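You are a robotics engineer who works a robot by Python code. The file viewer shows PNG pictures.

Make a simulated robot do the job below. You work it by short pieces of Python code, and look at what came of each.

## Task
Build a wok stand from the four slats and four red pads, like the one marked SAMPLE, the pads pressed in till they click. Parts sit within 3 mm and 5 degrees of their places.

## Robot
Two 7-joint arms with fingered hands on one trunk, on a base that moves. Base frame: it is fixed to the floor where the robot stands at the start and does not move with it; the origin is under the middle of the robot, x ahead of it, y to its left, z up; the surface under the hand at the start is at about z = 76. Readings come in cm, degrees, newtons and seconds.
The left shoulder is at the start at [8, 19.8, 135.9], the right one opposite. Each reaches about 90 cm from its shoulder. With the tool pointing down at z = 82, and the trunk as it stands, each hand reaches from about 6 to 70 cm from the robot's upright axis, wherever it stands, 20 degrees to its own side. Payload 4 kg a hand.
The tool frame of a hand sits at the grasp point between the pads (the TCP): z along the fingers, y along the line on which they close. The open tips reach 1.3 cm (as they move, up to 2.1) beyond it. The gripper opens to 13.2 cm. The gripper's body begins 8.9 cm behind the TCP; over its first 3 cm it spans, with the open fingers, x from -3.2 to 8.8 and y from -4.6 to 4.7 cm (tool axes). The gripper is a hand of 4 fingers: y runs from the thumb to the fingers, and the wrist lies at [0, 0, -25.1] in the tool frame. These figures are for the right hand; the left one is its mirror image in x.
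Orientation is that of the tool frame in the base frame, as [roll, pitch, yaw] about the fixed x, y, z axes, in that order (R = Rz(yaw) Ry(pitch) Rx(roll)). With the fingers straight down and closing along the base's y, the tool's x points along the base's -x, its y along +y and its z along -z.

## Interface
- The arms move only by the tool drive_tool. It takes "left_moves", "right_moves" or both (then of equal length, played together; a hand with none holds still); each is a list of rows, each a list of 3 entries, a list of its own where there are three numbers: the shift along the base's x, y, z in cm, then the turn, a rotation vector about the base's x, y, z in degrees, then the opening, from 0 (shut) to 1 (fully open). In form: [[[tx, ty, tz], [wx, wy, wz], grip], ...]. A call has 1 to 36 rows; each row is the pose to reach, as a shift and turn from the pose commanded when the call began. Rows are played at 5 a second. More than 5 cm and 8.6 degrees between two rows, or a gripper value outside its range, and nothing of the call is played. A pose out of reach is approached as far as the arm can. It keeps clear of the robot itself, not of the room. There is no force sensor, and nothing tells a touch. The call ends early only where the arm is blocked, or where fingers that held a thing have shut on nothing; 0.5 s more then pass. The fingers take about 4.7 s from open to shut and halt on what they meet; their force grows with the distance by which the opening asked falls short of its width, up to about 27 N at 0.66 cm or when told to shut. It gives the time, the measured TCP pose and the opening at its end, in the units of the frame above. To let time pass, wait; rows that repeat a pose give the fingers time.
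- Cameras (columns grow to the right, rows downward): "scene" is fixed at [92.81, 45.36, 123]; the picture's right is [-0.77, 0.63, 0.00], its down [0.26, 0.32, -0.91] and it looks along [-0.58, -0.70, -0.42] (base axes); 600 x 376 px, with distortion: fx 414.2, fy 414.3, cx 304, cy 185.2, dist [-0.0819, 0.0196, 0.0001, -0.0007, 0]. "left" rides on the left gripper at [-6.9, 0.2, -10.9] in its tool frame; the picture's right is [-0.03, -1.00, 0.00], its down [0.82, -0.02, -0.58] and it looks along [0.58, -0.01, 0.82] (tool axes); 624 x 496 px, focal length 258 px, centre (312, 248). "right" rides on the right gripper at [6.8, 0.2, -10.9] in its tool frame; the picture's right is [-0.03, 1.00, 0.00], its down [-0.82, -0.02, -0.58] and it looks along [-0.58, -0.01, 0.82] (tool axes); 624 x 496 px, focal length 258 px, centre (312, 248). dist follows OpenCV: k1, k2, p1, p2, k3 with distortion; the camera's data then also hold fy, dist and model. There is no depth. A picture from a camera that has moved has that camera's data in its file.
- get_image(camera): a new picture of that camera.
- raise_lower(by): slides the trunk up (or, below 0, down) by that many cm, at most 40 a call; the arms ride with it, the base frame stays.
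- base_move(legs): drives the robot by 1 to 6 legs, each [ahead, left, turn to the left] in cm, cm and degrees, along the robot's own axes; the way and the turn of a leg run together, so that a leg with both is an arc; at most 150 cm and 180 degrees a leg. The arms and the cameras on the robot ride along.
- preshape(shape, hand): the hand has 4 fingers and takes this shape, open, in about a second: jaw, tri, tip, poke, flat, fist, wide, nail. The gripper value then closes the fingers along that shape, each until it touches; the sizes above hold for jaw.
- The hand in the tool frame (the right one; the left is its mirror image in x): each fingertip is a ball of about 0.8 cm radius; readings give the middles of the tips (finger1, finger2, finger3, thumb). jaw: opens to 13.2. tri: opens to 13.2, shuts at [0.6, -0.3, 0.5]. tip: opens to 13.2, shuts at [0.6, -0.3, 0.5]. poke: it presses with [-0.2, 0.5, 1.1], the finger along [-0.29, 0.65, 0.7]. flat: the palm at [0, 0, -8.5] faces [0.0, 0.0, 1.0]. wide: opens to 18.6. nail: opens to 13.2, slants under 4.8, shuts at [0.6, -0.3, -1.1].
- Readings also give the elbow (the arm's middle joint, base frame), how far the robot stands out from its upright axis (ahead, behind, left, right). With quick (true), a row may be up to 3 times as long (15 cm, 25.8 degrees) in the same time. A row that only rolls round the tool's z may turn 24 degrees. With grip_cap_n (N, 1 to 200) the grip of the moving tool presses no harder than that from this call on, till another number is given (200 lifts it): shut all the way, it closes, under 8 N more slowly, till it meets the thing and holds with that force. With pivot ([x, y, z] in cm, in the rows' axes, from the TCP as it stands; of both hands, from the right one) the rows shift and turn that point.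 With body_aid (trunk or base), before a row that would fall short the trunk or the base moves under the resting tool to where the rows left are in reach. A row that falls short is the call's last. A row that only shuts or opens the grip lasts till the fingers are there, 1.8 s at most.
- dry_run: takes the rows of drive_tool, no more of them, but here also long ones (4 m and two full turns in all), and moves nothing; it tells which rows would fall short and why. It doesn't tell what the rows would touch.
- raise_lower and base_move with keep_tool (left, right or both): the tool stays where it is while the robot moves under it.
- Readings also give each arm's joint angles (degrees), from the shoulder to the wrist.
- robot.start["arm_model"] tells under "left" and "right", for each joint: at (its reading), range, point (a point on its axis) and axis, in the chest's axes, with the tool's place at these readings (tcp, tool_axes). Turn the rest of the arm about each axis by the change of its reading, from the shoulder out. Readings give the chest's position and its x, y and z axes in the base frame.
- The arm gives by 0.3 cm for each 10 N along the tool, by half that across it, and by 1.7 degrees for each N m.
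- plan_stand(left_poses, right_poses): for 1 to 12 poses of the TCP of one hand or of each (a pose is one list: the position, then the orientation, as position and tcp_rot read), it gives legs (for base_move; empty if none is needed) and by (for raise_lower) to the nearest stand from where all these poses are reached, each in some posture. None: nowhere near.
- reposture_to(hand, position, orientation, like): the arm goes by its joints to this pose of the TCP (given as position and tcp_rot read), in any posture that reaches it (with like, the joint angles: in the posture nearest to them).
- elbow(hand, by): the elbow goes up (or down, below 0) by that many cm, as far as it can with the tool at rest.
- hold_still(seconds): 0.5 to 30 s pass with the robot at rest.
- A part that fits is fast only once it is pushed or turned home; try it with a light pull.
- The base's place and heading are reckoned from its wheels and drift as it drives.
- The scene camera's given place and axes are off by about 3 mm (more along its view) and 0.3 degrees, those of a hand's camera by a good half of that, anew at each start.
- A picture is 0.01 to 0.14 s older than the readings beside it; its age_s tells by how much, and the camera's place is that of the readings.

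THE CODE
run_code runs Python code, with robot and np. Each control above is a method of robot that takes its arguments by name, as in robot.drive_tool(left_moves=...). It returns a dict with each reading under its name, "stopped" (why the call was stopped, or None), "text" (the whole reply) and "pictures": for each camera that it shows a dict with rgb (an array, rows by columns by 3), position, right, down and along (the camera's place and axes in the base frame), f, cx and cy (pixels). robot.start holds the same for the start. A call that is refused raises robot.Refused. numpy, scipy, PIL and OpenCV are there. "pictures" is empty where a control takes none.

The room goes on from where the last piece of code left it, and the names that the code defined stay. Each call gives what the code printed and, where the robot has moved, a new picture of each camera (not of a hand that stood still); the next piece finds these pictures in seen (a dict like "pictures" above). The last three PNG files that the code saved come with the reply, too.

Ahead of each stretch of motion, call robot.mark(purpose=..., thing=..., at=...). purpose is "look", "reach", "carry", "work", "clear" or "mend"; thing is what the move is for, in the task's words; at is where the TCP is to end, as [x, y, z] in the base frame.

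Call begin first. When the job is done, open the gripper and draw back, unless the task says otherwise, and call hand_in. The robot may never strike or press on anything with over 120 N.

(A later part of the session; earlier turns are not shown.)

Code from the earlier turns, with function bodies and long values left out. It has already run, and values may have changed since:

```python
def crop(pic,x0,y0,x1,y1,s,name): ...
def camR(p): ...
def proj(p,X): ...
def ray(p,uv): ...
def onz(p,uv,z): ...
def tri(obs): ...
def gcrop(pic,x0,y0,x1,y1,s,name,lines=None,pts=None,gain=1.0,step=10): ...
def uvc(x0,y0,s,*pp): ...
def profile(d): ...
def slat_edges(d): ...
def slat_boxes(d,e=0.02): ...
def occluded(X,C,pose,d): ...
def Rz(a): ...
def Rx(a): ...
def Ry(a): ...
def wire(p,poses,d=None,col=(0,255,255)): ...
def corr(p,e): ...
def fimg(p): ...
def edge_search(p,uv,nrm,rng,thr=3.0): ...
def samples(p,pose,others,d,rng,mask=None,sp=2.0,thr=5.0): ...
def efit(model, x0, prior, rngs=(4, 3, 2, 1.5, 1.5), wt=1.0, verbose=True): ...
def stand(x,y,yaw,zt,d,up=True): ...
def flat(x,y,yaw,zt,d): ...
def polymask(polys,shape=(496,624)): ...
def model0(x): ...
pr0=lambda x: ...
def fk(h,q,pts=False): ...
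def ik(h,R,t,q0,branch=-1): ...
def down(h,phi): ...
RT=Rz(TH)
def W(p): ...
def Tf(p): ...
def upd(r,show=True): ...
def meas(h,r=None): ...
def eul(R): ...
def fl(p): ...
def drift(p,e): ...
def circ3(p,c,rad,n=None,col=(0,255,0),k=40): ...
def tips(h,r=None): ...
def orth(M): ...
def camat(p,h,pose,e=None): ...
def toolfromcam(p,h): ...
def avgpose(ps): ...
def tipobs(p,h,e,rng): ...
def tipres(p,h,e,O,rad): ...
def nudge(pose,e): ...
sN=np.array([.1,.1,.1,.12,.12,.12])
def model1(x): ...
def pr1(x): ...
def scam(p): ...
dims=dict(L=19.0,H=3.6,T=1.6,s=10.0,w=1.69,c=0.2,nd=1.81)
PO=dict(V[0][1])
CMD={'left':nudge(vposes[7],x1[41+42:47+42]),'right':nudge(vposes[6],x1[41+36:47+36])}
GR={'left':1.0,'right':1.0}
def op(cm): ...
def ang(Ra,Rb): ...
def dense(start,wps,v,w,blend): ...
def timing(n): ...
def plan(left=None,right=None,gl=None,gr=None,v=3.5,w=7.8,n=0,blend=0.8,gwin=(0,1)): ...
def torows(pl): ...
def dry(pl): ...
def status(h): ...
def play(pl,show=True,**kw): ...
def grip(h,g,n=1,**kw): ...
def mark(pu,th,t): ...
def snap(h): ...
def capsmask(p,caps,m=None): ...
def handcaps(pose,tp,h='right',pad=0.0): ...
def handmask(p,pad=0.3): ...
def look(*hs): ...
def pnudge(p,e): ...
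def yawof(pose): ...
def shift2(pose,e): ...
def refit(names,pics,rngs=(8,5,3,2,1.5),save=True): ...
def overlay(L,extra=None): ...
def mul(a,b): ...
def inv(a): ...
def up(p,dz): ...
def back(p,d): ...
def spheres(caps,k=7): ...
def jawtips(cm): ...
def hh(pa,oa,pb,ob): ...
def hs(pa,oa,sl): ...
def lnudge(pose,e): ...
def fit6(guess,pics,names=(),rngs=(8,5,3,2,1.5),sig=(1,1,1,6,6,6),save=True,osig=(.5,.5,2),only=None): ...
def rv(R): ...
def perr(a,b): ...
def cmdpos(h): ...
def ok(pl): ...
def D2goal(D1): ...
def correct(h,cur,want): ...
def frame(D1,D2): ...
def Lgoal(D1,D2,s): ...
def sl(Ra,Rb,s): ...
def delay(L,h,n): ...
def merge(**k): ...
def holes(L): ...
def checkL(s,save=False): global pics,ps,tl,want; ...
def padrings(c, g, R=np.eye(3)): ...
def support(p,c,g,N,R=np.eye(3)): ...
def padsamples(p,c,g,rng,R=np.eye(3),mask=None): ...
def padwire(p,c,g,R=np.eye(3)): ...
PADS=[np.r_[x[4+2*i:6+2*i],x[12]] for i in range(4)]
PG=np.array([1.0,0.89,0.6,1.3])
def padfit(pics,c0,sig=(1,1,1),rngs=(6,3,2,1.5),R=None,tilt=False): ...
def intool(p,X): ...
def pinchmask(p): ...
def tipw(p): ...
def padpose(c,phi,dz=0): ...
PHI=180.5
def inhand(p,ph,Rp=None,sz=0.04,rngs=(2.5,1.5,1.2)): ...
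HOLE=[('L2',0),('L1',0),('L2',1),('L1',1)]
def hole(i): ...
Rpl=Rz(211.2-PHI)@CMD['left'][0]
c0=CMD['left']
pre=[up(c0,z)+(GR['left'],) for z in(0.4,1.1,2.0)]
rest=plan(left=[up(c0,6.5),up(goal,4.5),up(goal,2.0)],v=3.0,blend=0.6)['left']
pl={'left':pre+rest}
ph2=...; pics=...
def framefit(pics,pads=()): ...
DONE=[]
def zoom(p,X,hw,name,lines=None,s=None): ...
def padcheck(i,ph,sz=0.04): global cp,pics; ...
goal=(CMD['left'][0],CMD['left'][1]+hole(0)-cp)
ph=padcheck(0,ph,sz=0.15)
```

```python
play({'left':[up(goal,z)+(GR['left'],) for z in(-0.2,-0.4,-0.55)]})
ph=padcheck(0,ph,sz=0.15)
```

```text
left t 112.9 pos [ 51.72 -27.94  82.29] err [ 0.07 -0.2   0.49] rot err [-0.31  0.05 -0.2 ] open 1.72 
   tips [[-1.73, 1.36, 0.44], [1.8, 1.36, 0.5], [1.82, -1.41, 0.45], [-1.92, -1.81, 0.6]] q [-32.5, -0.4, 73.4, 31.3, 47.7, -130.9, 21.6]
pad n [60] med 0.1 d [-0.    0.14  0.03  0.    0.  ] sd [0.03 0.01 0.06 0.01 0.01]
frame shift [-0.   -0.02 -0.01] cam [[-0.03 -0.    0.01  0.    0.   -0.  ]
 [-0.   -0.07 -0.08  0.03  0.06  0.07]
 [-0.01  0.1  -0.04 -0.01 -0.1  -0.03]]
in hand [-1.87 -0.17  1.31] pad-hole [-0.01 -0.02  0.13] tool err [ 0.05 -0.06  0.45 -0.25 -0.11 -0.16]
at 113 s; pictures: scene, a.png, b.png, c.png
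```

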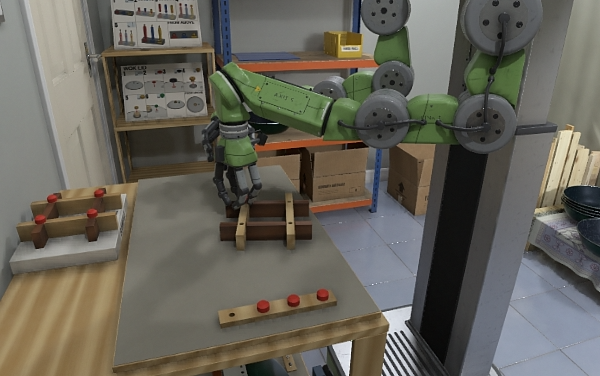

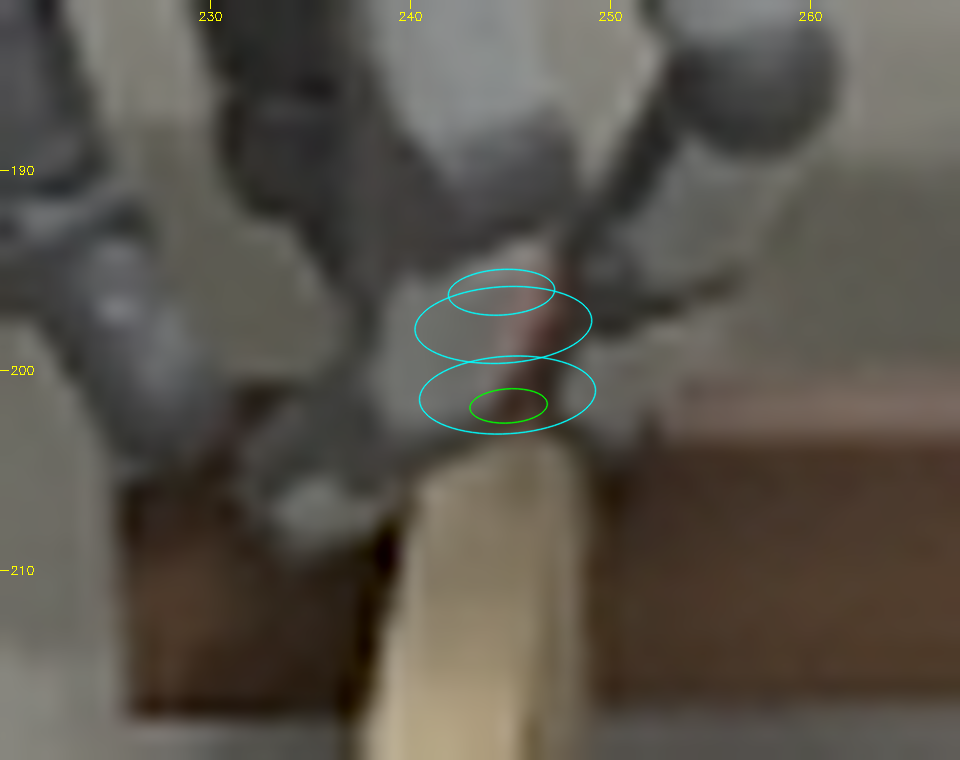

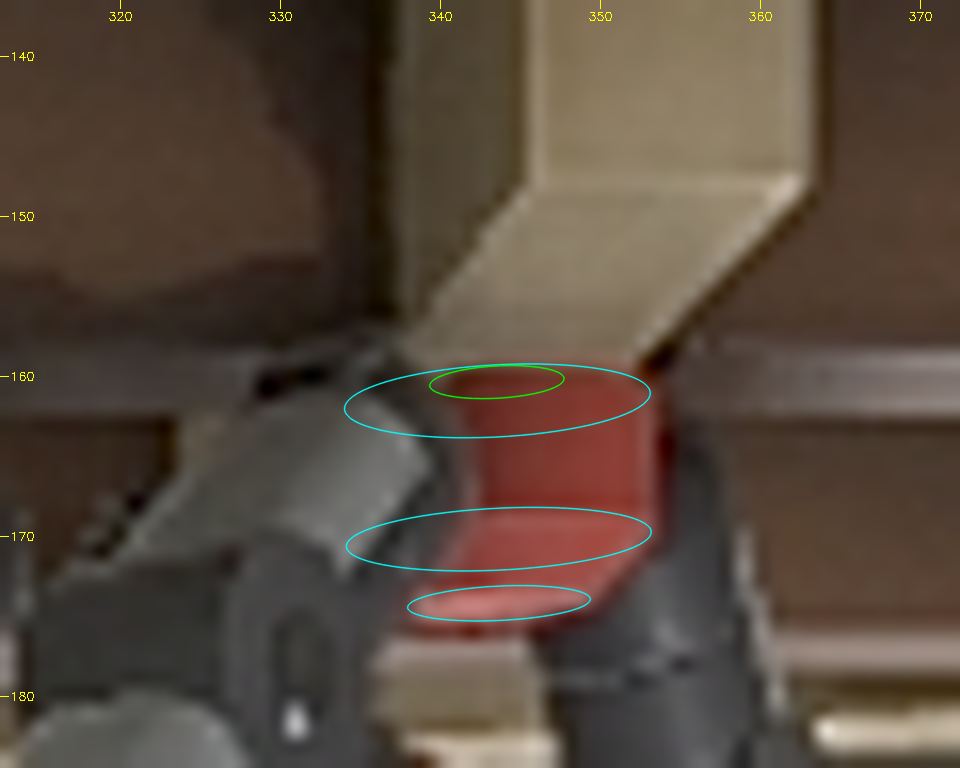

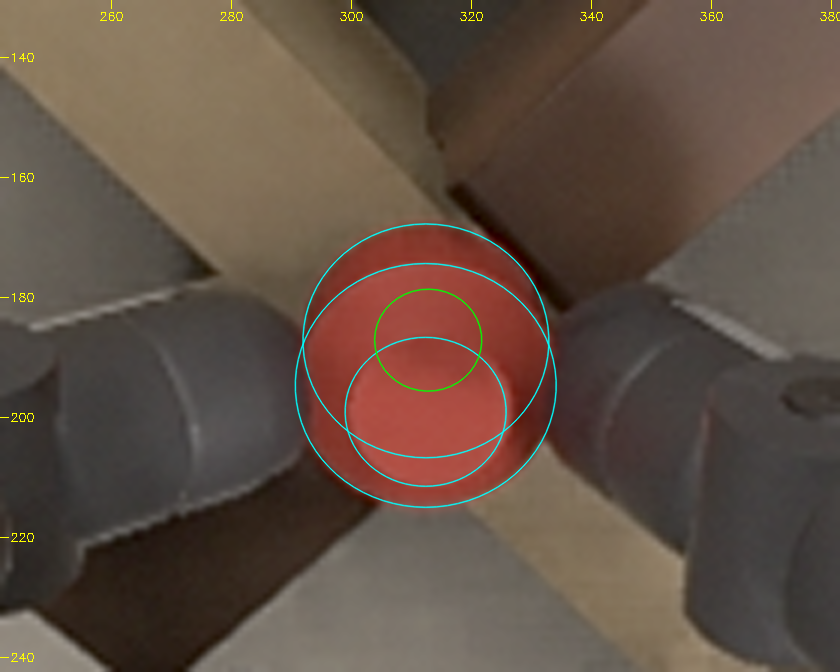

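```python
RB=pics[1]
Rp=CMD['left'][0];bias=pics[2]['tool'][1]-CMD['left'][1]
top=(Rp,goal[1]+Rp@np.array([-0.05,-0.03,0])+[0,0,1.2]))   # TCP at which shut tips touch a seated pad
print(top[1])
play({'left':[up(goal,0.0)+(op(2.3),),up(goal,0.15)+(op(2.8),),up(goal,1.0)+(op(2.8),),up(top,0.8)+(op(2.4),),up(top,0.9)+(op(1.6),),up(top,0.9)+(0.0,)]},grip_cap_n=25)
def padz(i,p=None,z0=0.1):
    p=p or look('right')
    f,(q,)=framefit([p],[hole(k) for k in DONE+[i]])
    hh_=holes(f[HOLE[i][0]])[HOLE[i][1]];q['pmask']=handmask(q,0.05)
    c=padfit([q],hh_+[0,0,z0],sig=(.03,.03,1),rngs=(2.5,1.5));print('pad',i,'gap',c-hh_)
    return q,c,hh_
q,c,h_=padz(0);zoom(q,c+[0,0,.7],30,'b.png',padwire(q,h_,PG));zoom(q,c+[0,0,.7],30,'c.png')
```

```text
Traceback (most recent call last):
  File "code53", line 4
    top=(Rp,goal[1]+Rp@np.array([-0.05,-0.03,0])+[0,0,1.2]))   # TCP at which shut tips touch a seated pad
                                                           ^
SyntaxError: unmatched ')'
at 113 s; pictures: none, as the robot has not moved
```

```python
RB=pics[1]
Rp=CMD['left'][0]
top=(Rp,goal[1]+Rp@np.array([-0.05,-0.03,0])+np.array([0,0,1.2]))
print(top[1])
play({'left':[up(goal,0.0)+(op(2.3),),up(goal,0.15)+(op(2.8),),up(goal,1.0)+(op(2.8),),up(top,0.8)+(op(2.4),),up(top,0.9)+(op(1.6),),up(top,0.9)+(0.0,)]},grip_cap_n=25)
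def padz(i,p=None,z0=0.1):
    p=p or look('right')
    f,(q,)=framefit([p],[hole(k) for k in DONE+[i]])
    hh_=holes(f[HOLE[i][0]])[HOLE[i][1]];q['pmask']=handmask(q,0.05)
    c=padfit([q],hh_+[0,0,z0],sig=(.03,.03,1),rngs=(2.5,1.5));print('pad',i,'gap',c-hh_)
    return q,c,hh_
q,c,h_=padz(0);zoom(q,c+[0,0,.7],30,'b.png',padwire(q,h_,PG));zoom(q,c+[0,0,.7],30,'c.png')
```

```text
[ 51.6  -27.71  83.55]
left t 115.6 pos [ 51.54 -27.62  84.43] err [-0.06  0.09 -0.02] rot err [ 0.13 -0.18 -0.2 ] open 0.0 
   tips [[-1.83, 0.53, 0.59], [1.79, 0.48, 0.47], [1.8, -0.56, 0.57], [-1.84, -0.63, 0.5]] q [-32.7, -0.5, 77.5, 29.2, 50.0, -134.8, 24.3]
frame shift [0.03 0.06 0.02] cam [[-0.   -0.   -0.09  0.02 -0.    0.  ]]
pad n [39] med 0.13 d [-0.01  0.    0.06  0.   -0.  ] sd [0.02 0.03 0.03 0.01 0.01]
pad 0 gap [-0.01  0.    0.16]
at 116 s; pictures: scene, left, b.png, c.png
```

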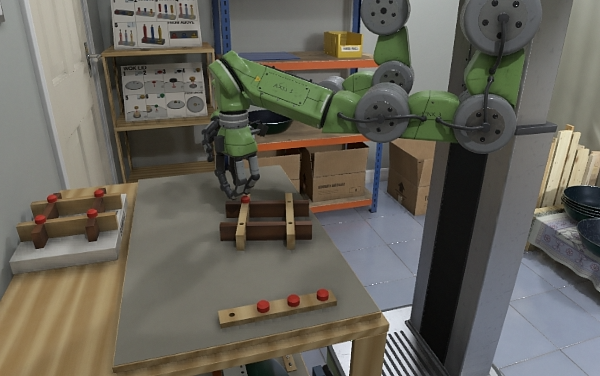

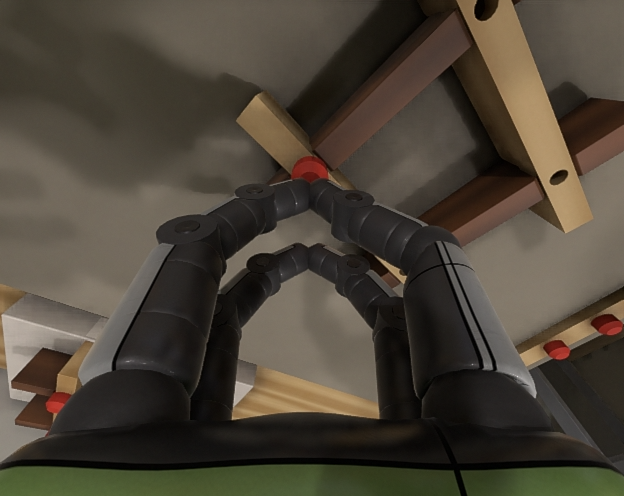

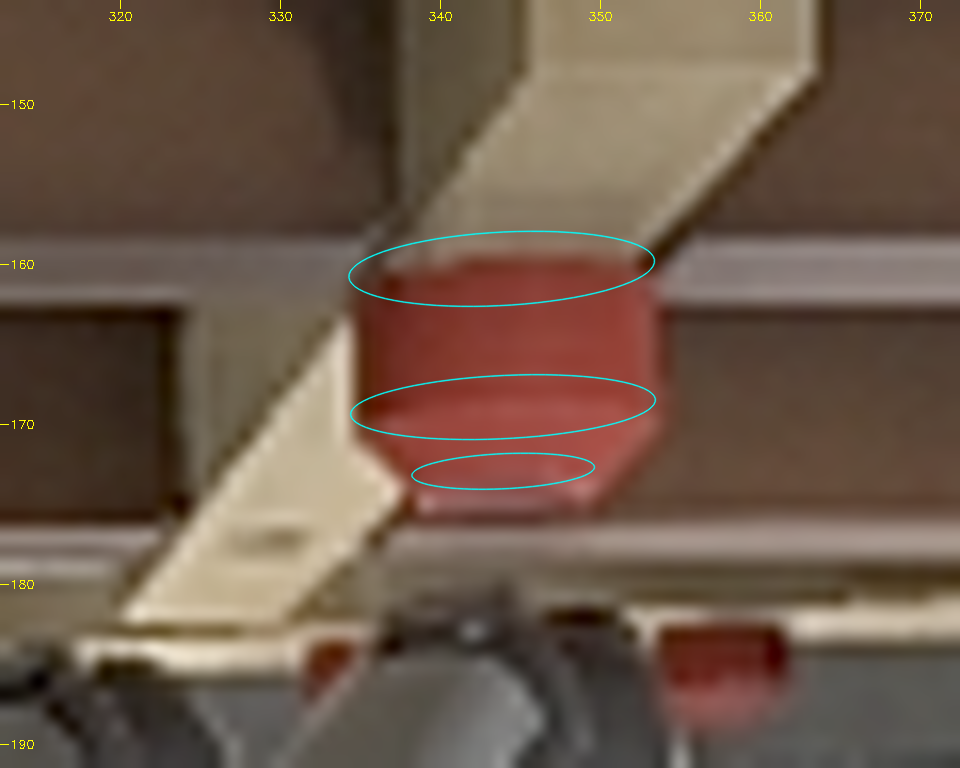

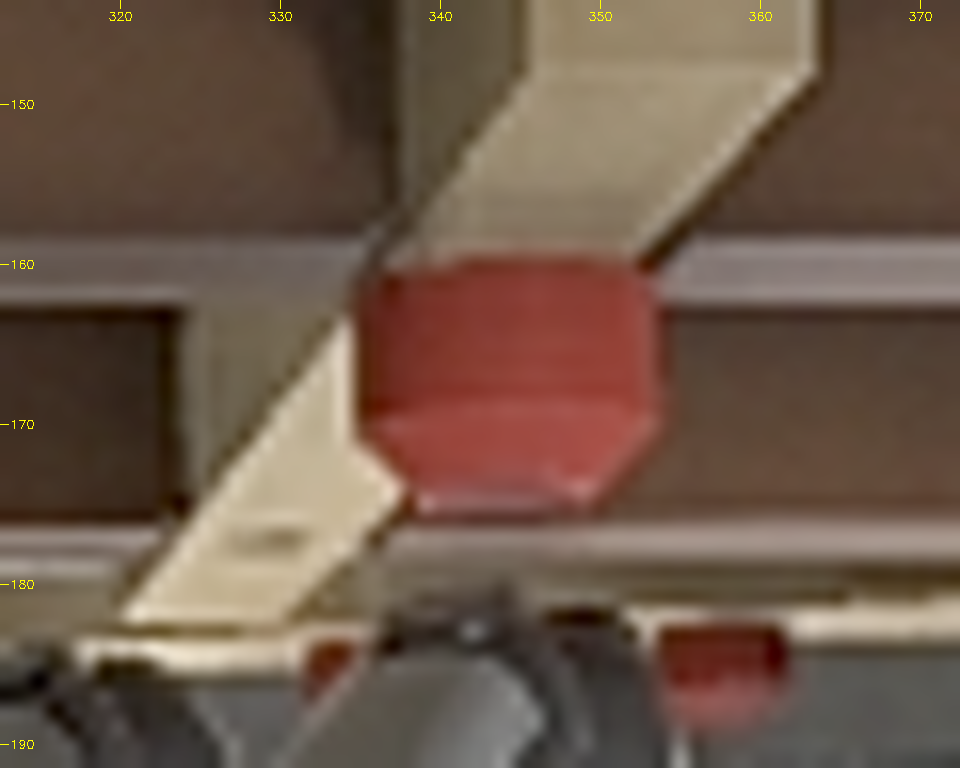

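```python
mark('work','red pad',top[1])
play({'left':[up(top,z)+(0.0,) for z in(0.5,0.15,-0.2,-0.5,-0.7)]})
q,c,h_=padz(0);zoom(q,c+[0,0,.7],30,'b.png',padwire(q,h_,PG));zoom(q,c+[0,0,.7],30,'c.png')
p=look('left');print(perr(p['tool'],CMD['left']))
```

```text
left t 117.1 pos [ 51.72 -27.69  83.48] err [0.12 0.02 0.63] rot err [-0.18 -0.13 -0.1 ] open 0.08 
   tips [[-1.8, 0.18, 0.3], [1.72, 0.46, 0.45], [1.75, -0.47, 0.32], [-1.87, -0.69, 0.36]] q [-32.5, -0.1, 75.4, 29.8, 48.8, -132.6, 22.6]
frame shift [0.08 0.07 0.06] cam [[-0.   -0.   -0.09  0.03  0.03  0.  ]]
pad n [36] med 0.15 d [-0.    0.   -0.09 -0.    0.  ] sd [0.02 0.03 0.03 0.01 0.01]
pad 0 gap [-0.    0.    0.01]
[ 0.21  0.06  0.63 -0.18 -0.08 -0.13]
at 117 s; pictures: scene, left, b.png, c.png
```

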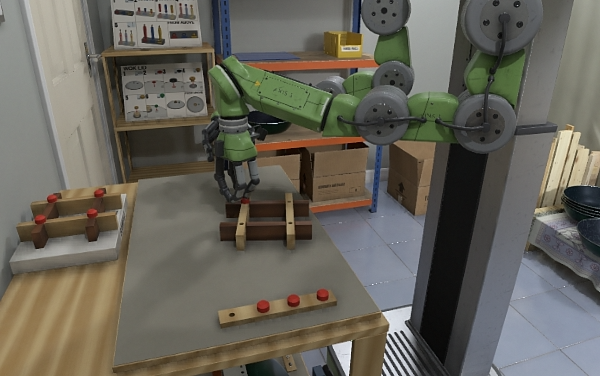

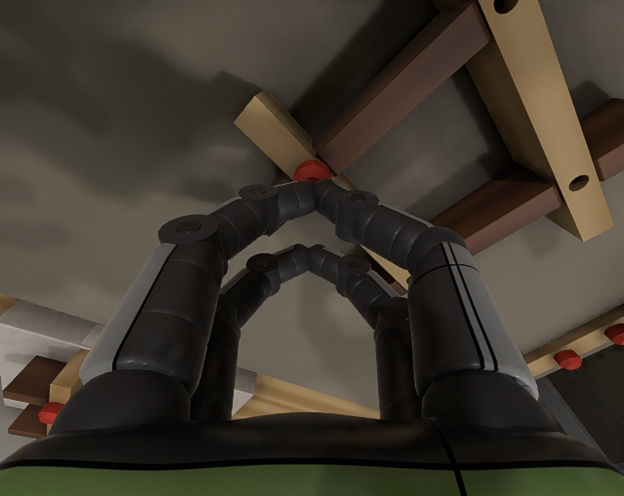

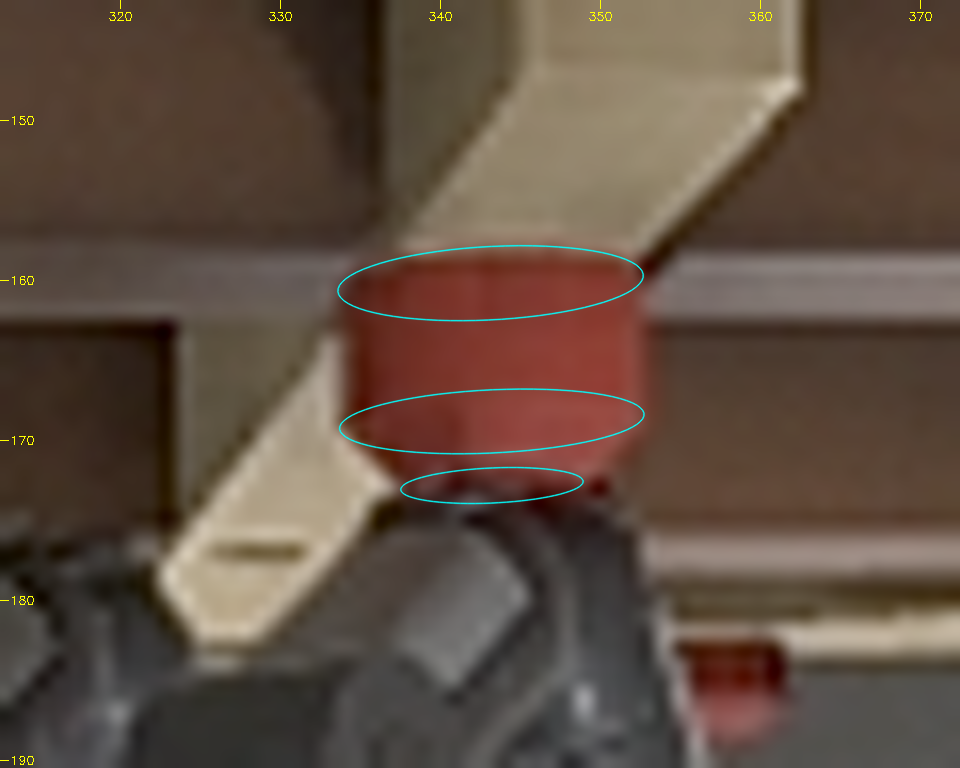

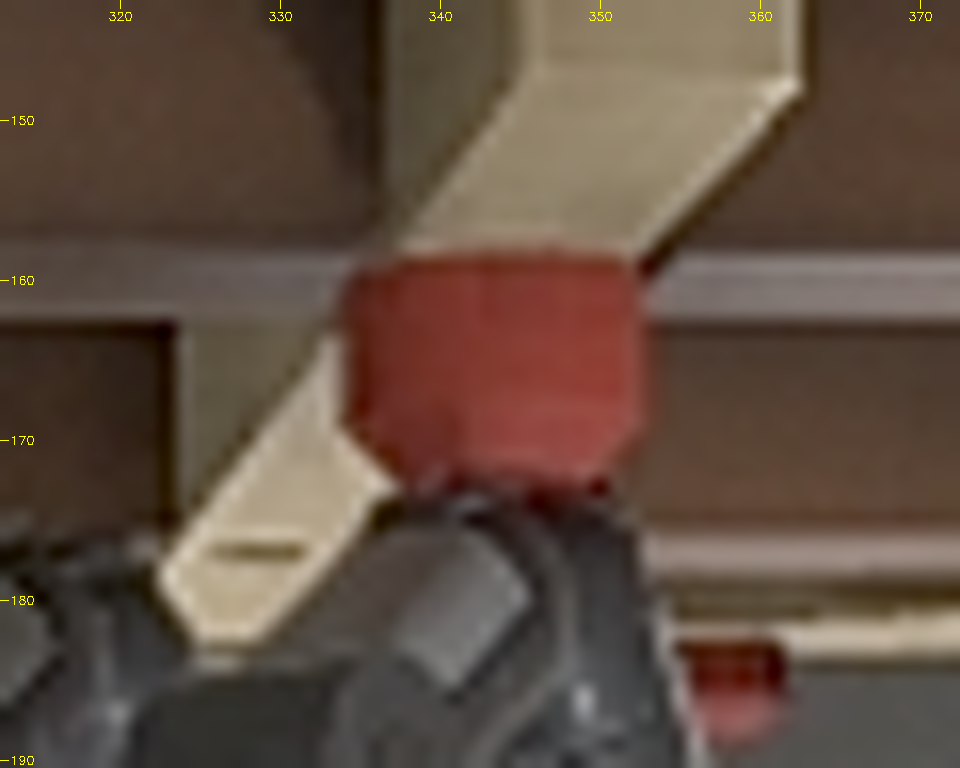

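```python
play({'left':[up(top,z)+(0.0,) for z in(-0.9,-1.05)]})
q,c,h_=padz(0)
mark('clear','red pad',up(top,2)[1])
play({'left':[up(top,-0.3)+(0.0,),up(top,0.7)+(0.0,),up(top,1.2)+(op(1.0),)]})
q,c,h_=padz(0);zoom(q,c+[0,0,.7],30,'b.png',padwire(q,h_,PG))
gcrop(q,0,150,150,220,8,'c.png',gain=1.5)
```

```text
left t 118.0 pos [ 51.76 -27.74  83.53] err [ 0.16 -0.03  1.03] rot err [-0.4  -0.06 -0.1 ] open 0.0 
   tips [[-1.81, 0.28, 0.29], [1.76, 0.54, 0.61], [1.78, -0.57, 0.56], [-1.86, -0.74, 0.54]] q [-32.4, 0.0, 75.3, 29.9, 48.9, -132.5, 22.5]
frame shift [0.06 0.1  0.05] cam [[-0.   -0.   -0.13  0.01  0.04  0.  ]]
pad n [35] med 0.12 d [-0.    0.   -0.09 -0.    0.  ] sd [0.02 0.03 0.03 0.01 0.01]
pad 0 gap [-0.    0.    0.01]
left t 119.1 pos [ 51.48 -27.63  84.79] err [-0.12  0.08  0.04] rot err [ 0.13 -0.18 -0.1 ] open 0.71 
   tips [[-1.8, 1.0, 0.55], [1.8, 1.08, 0.47], [1.77, -1.09, 0.55], [-1.94, -1.23, 0.48]] q [-32.8, -0.6, 78.3, 28.6, 50.1, -135.0, 24.5]
frame shift [0.09 0.07 0.14] cam [[-0.   -0.   -0.11  0.01  0.01  0.  ]]
pad n [39] med 0.13 d [-0.01  0.   -0.07  0.   -0.  ] sd [0.02 0.03 0.02 0.01 0.01]
pad 0 gap [-0.01  0.    0.03]
at 119 s; pictures: scene, left, b.png, c.png
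```

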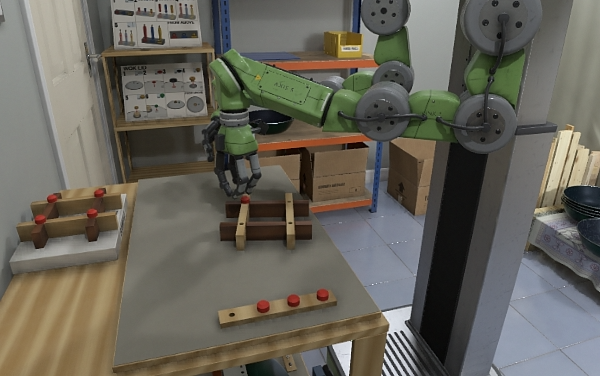

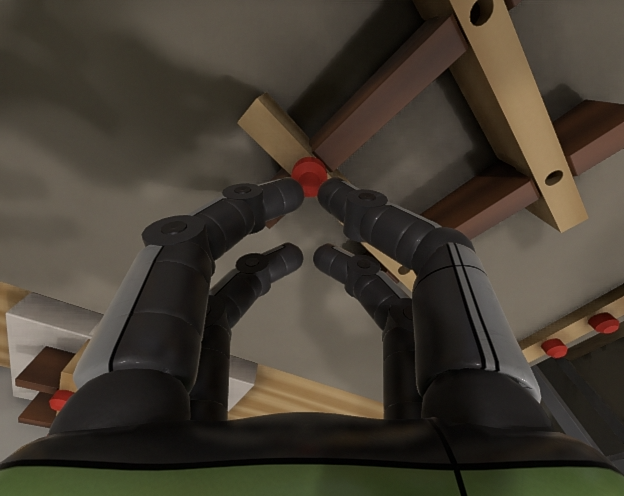

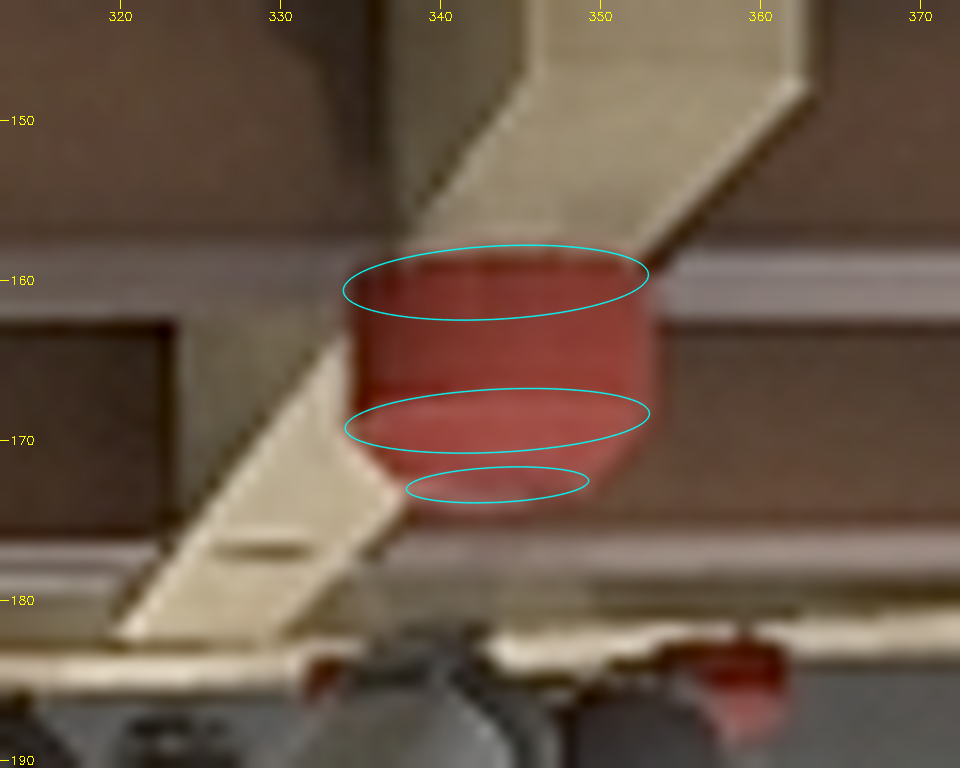

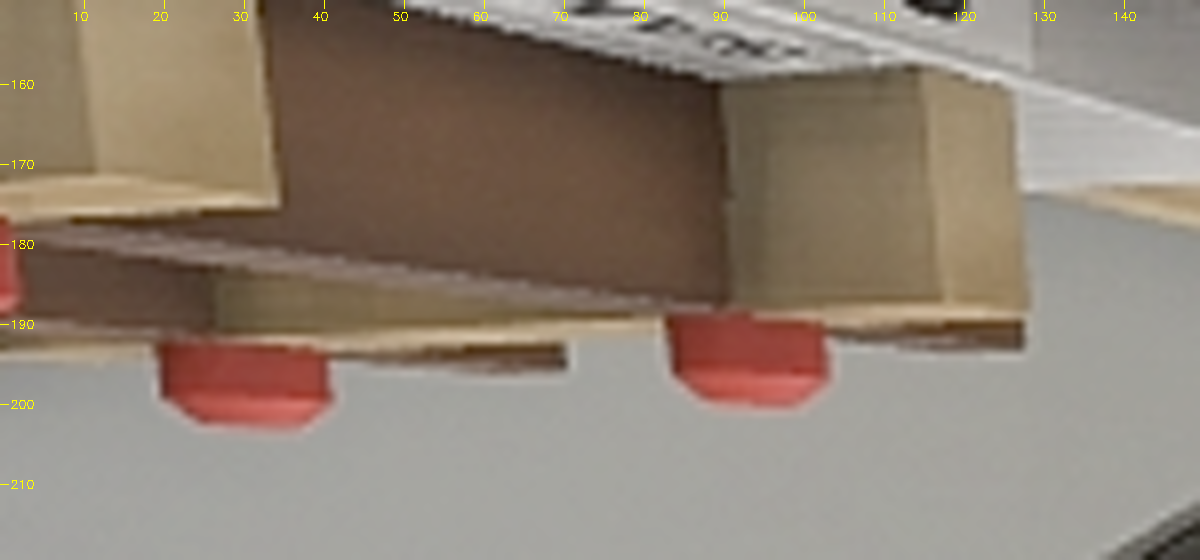

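```python
g0=(goal[0],goal[1]+[0.0,0.06,0])
mark('work','red pad',g0[1])
play({'left':[up(g0,z)+(op(a),) for z,a in((2.3,1.6),(2.0,2.2),(1.6,2.8),(0.8,2.8),(0.0,2.8),(0.0,2.2),(0.0,1.6))]},grip_cap_n=10)
q0_,c,h_=padz(0)
play({'left':[up(g0,z)+(op(1.6),) for z in(0.2,0.35)]})
q=look('right')
gcrop(q0_,290,95,400,195,8,'a.png',gain=1.5);gcrop(q,290,95,400,195,8,'b.png',gain=1.5)
```

```text
left t 121.7 pos [ 51.64 -27.79  82.5 ] err [-0.01 -0.11  0.15] rot err [ 0.11 -0.08 -0.1 ] open 1.84 
   tips [[-1.73, 1.48, 0.39], [1.82, 0.97, 0.24], [1.73, -0.99, 0.2], [-1.75, -1.68, 0.5]] q [-32.7, -0.4, 74.3, 30.0, 47.3, -130.8, 21.6]
frame shift [0.06 0.04 0.28] cam [[-0.   -0.   -0.12  0.01  0.   -0.  ]]
pad n [16] med 0.16 d [ 0.   -0.   -0.08  0.    0.  ] sd [0.03 0.03 0.03 0.01 0.01]
pad 0 gap [ 0.   -0.    0.02]
left t 122.6 pos [ 51.63 -27.7   82.66] err [-0.02 -0.02 -0.04] rot err [ 0.13 -0.18 -0.1 ] open 1.71 
   tips [[-1.86, 1.51, 0.48], [1.79, 1.21, 0.41], [1.79, -1.2, 0.36], [-1.76, -1.63, 0.47]] q [-32.6, -0.8, 75.1, 30.0, 47.7, -131.4, 21.9]
at 123 s; pictures: scene, left, a.png, b.png
```

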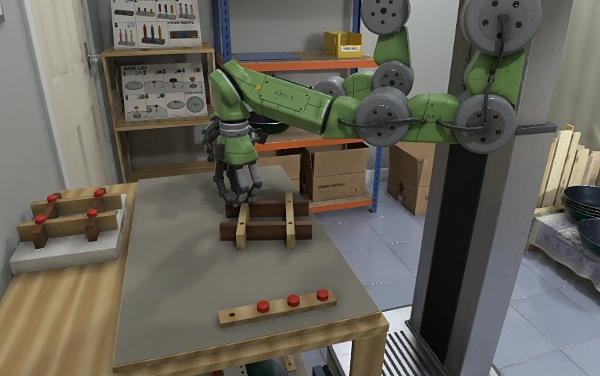

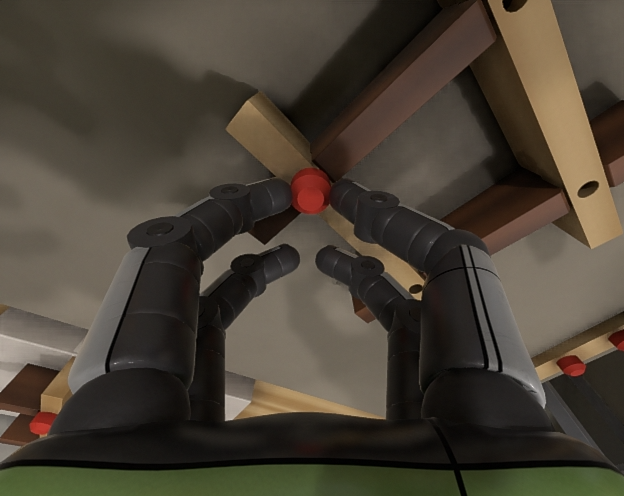

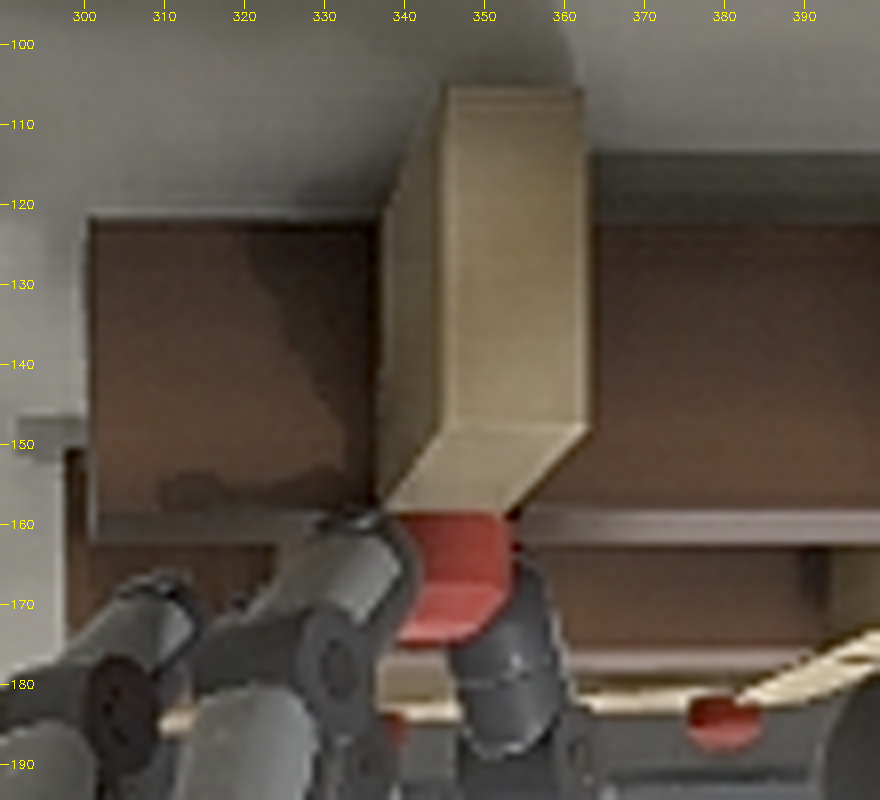

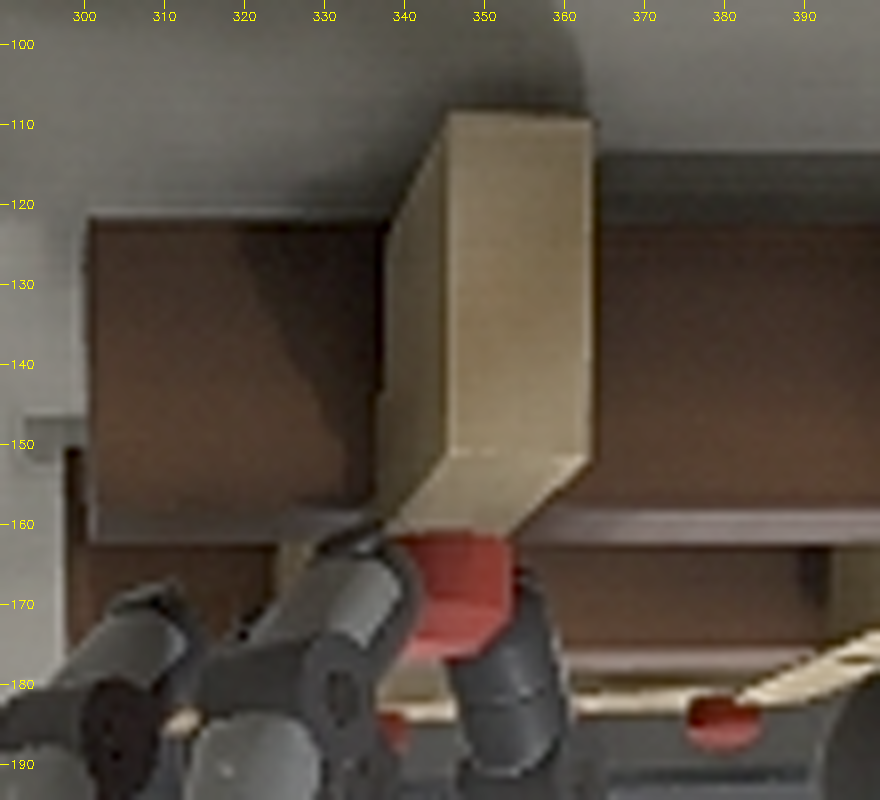

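```python
play({'left':[up(g0,z)+(op(1.6),) for z in(0.15,0.0)]},False)
DONE=[0]
mark('clear','red pad',up(g0,3)[1])
grip('left',op(2.8),show=False)
TIPC=np.array([-1.83,0.0,0.5]);PITCH=7
def pinchR(phi,pitch=PITCH): return RT@down('left',phi)@Ry(pitch)
def pickpose(c): R=pinchR(PHI);return R,c+[0,0,0.85]-R@TIPC
print((pinchR(PHI)@np.array([3.6,0,0]))[2])
def goto_pad(i):
    global pics,cpad
    c=PADS[i]+[0,-0.05,0.06];g=pickpose(c)
    pl=plan(left=[(CMD['left'][0],np.r_[CMD['left'][1][:2],86.0]),up(g,6.0),up(g,1.6)],gl=op(3.3),v=3.0,blend=0.6,gwin=(0,.6))
    if not ok(pl): return False
    mark('reach','red pad',g[1]);play(pl)
    pics=look('scene','right','left')
    cpad=padfit([pics[2]],c,sig=(1,1,.06));print(cpad,perr(pics[2]['tool'],CMD['left']))
    zoom(pics[2],cpad,70,'c.png',padwire(pics[2],cpad,PG));return True
if goto_pad(1):
    q,c,h_=padz(0,pics[1]);zoom(q,c+[0,0,-1],60,'b.png',padwire(q,h_,PG)+wire(q,PO.values()))
```

```text
0.4387296362585309
left t 129.1 pos [66.8   1.26 81.34] err [-0.01 -0.02 -0.12] rot err [-0.22 -0.02 -0.12] open 3.25 
   tips [[-1.79, 2.45, 0.54], [1.9, 2.39, 0.55], [1.79, -2.48, 0.46], [-1.85, -2.38, 0.46]] q [10.0, -17.3, 70.1, 60.2, 51.2, -134.2, -49.0]
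pad n [85] med 0.13 d [ 0.05 -0.11 -0.04 -0.    0.  ] sd [0.02 0.01 0.05 0.01 0.01]
[65.23  1.82 78.25] [-0.03 -0.02 -0.11 -0.2  -0.08 -0.16]
frame shift [0.05 0.04 0.24] cam [[-0.   -0.   -0.12  0.01  0.02 -0.  ]]
pad n [41] med 0.12 d [-0.    0.   -0.06 -0.   -0.  ] sd [0.02 0.03 0.02 0.01 0.01]
pad 0 gap [-0.    0.    0.04]
at 129 s; pictures: scene, left, c.png, b.png
```

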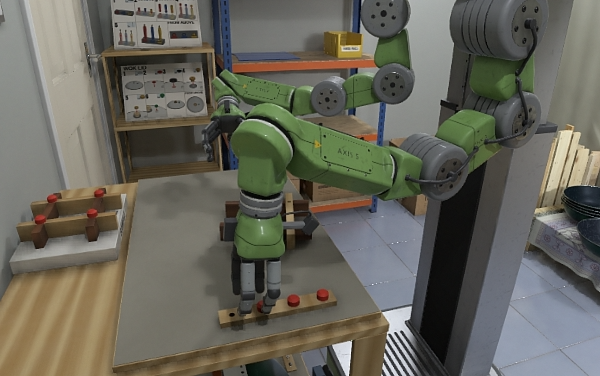

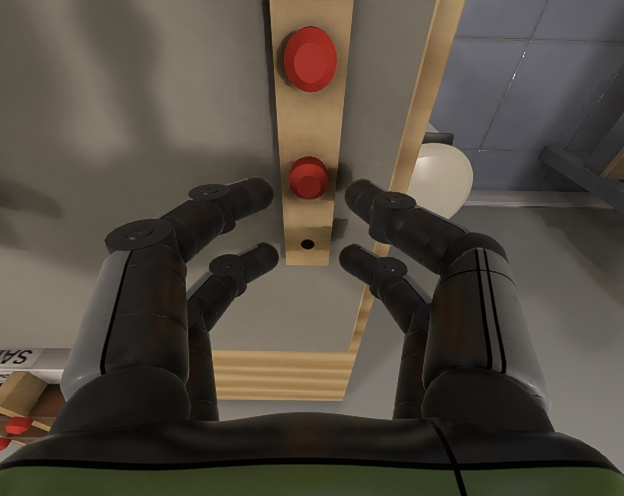

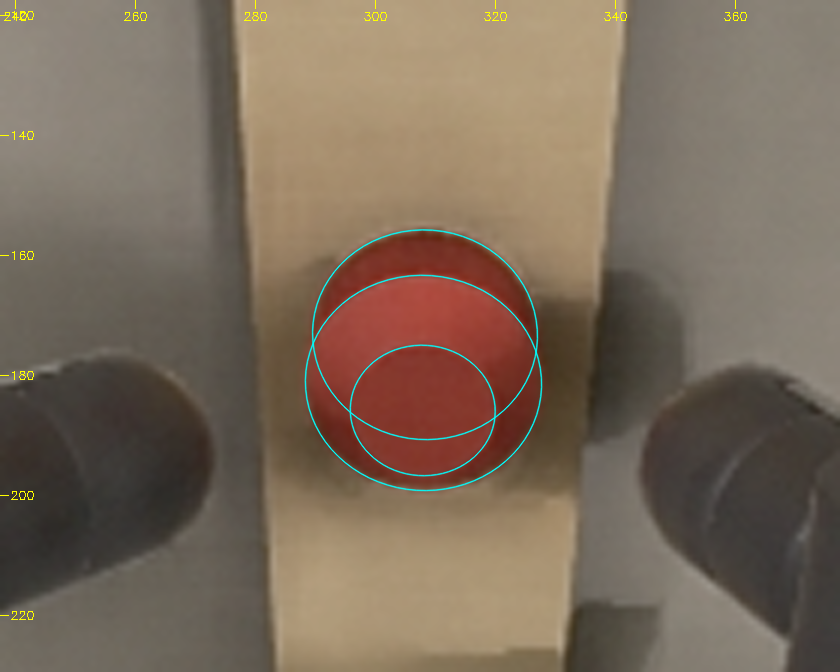

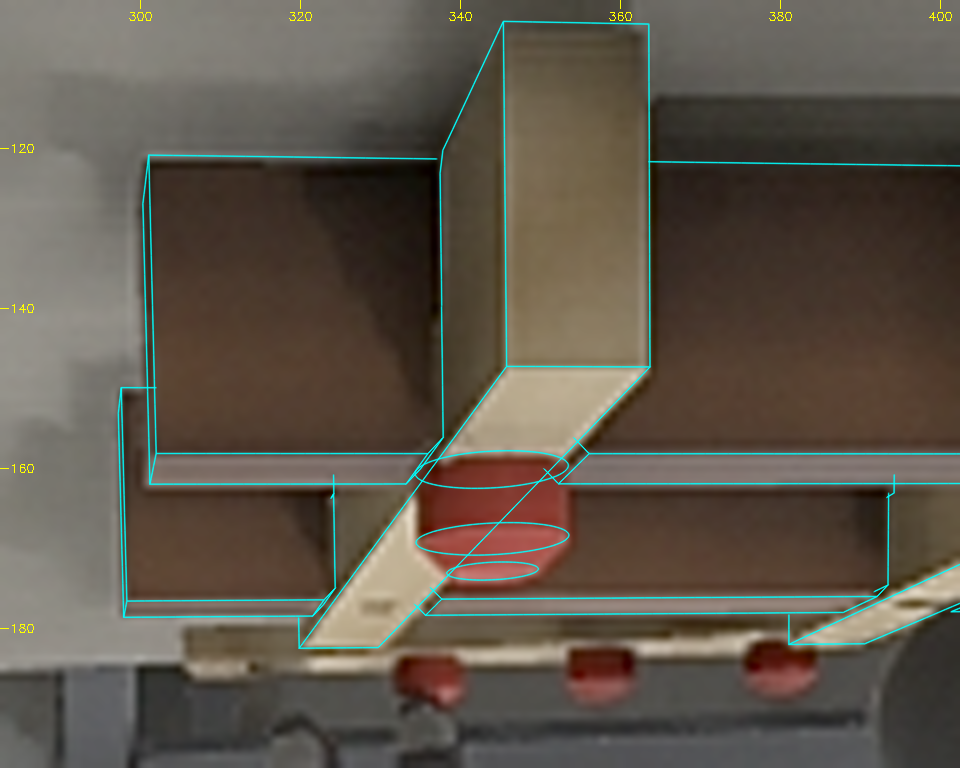

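```python
def pinch_pad():
    global pics,ph
    g=pickpose(cpad);g=(g[0],g[1]-(pics[2]['tool'][1]-CMD['left'][1])*[1,1,0.5])
    play({'left':[up(g,z)+(GR['left'],) for z in(1.0,0.35,0.0)]},False)
    p=look('left');c=padfit([p],cpad,sig=(1,1,.1),rngs=(4,2,1.5))
    e=intool(p,c+[0,0,.85])-TIPC;print('off',e)
    assert np.abs(e).max()<0.35
    g=lnudge(CMD['left'],np.r_[e*0.7,0,0,0])
    play({'left':[g+(op(a),) for a in(2.75,2.25,1.85,1.55)]},grip_cap_n=12)
    pics=look('scene','right','left')
    ph=inhand(pics[2],intool(p,c)-e*0.7,sz=0.06);print(ph)
    zoom(pics[2],c,70,'c.png',padwire(pics[2],pics[2]['tool'][0]@ph+pics[2]['tool'][1],PG))
    zoom(pics[0],c,40,'a.png')
pinch_pad()
```

```text
pad n [94] med 0.13 d [-0.05  0.05 -0.02  0.   -0.  ] sd [0.03 0.01 0.05 0.01 0.01]
off [-0.11  0.   -0.01]
left t 131.6 pos [66.81  1.12 79.93] err [-0.01 -0.09  0.06] rot err [-0.26 -0.11  0.08] open 1.89 
   tips [[-1.83, 1.62, 0.5], [1.86, 0.72, 0.13], [1.83, -0.79, 0.2], [-1.78, -1.61, 0.35]] q [9.9, -16.6, 67.5, 60.5, 49.2, -131.3, -50.8]
pad n [64] med 0.1 d [-0.05 -0.   -0.02  0.    0.  ] sd [0.02 0.01 0.04 0.01 0.01]
[-2.02  0.02  1.36]
at 132 s; pictures: scene, left, c.png, a.png
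```

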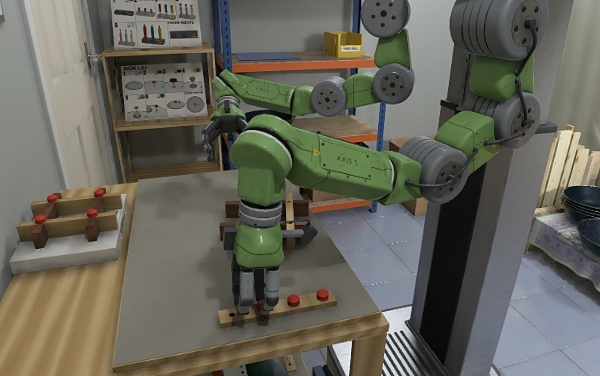

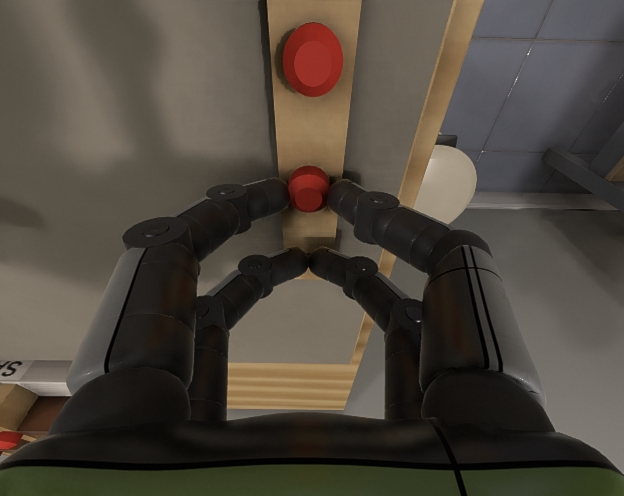

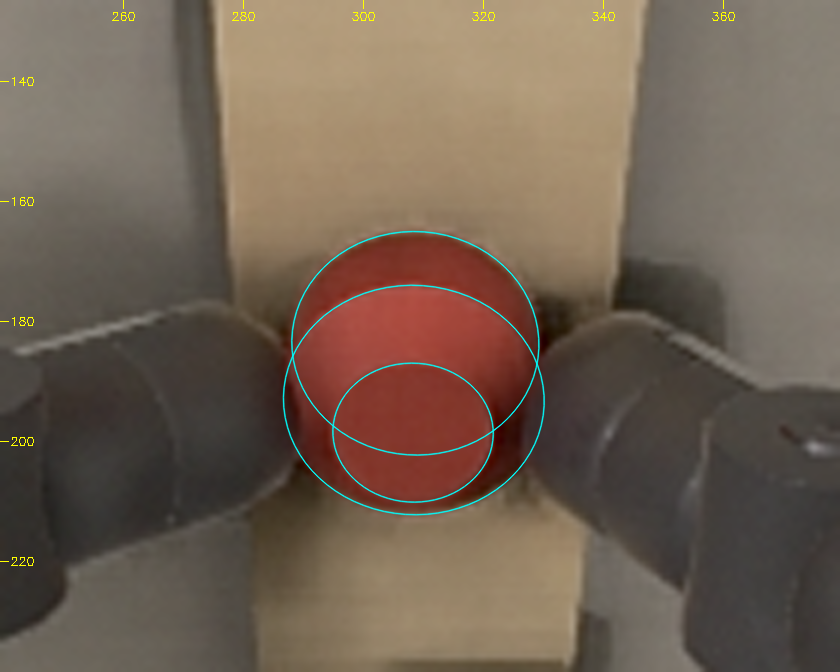

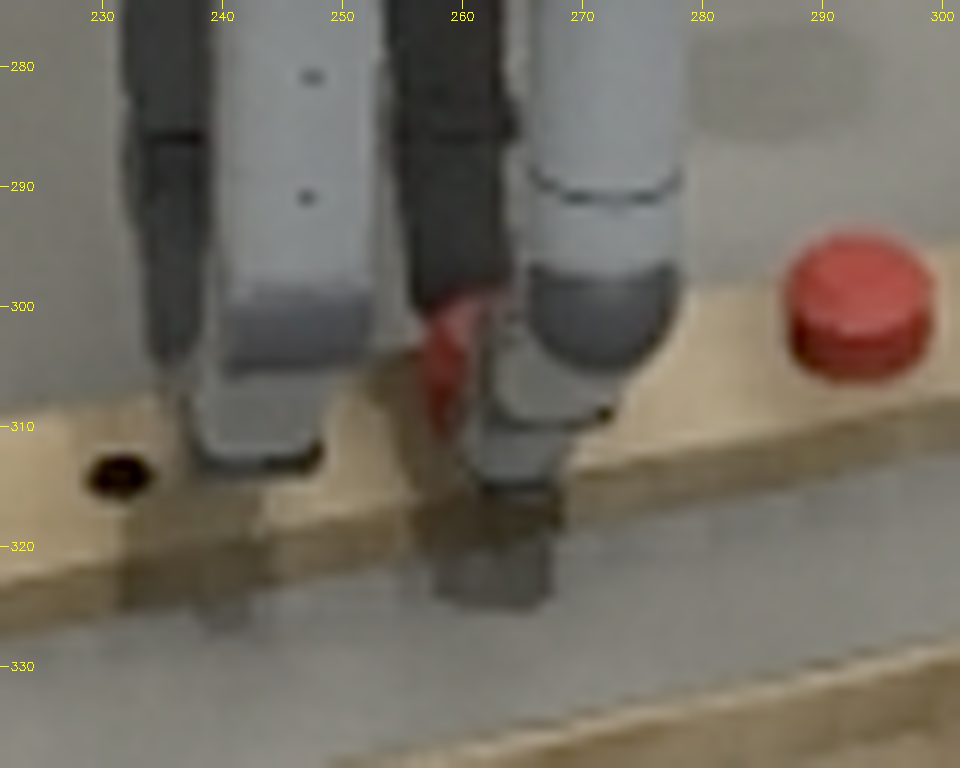

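```python
def carry_pad(i):
    global ph
    Rpl=Rz(211.2-PHI)@CMD['left'][0]
    goal=(Rpl,hole(i)-Rpl@ph-[0.03,0.1,0])
    c0=CMD['left']
    pre=[up(c0,z)+(GR['left'],) for z in(0.4,1.1,2.0)]
    CMD['left']=pre[-1][:2]
    rest=plan(left=[up(c0,6.0),up(goal,4.0),up(goal,1.9)],v=3.0,blend=0.6)['left'];CMD['left']=c0
    pl={'left':pre+rest}
    if not ok(pl): return False
    mark('carry','red pad',goal[1]);play(pl)
    ph=padcheck(i,ph);return True
carry_pad(1)
```

```text
left t 135.6 pos [ 43.64 -22.    84.25] err [ 0.09 -0.26 -0.04] rot err [ 0.32 -0.15 -0.36] open 1.62 
   tips [[-1.76, 1.61, 0.54], [1.82, 1.25, 0.36], [1.8, -1.19, 0.38], [-1.84, -1.59, 0.49]] q [-42.2, -28.5, 84.6, 57.9, 51.2, -146.2, 39.0]
pad n [63] med 0.21 d [-0.07  0.02 -0.03  0.    0.  ] sd [0.02 0.01 0.03 0.01 0.01]
frame shift [ 0.03 -0.01  0.23] cam [[-0.04  0.01  0.    0.01  0.02  0.  ]
 [ 0.05 -0.04 -0.1  -0.02  0.01  0.05]
 [-0.08  0.06  0.03  0.04 -0.11 -0.05]]
in hand [-2.09 -0.01  1.38] pad-hole [-0.13 -0.11  1.84] tool err [ 0.   -0.08 -0.02  0.38 -0.24 -0.43]
at 136 s; pictures: scene, left, a.png, b.png, c.png
```

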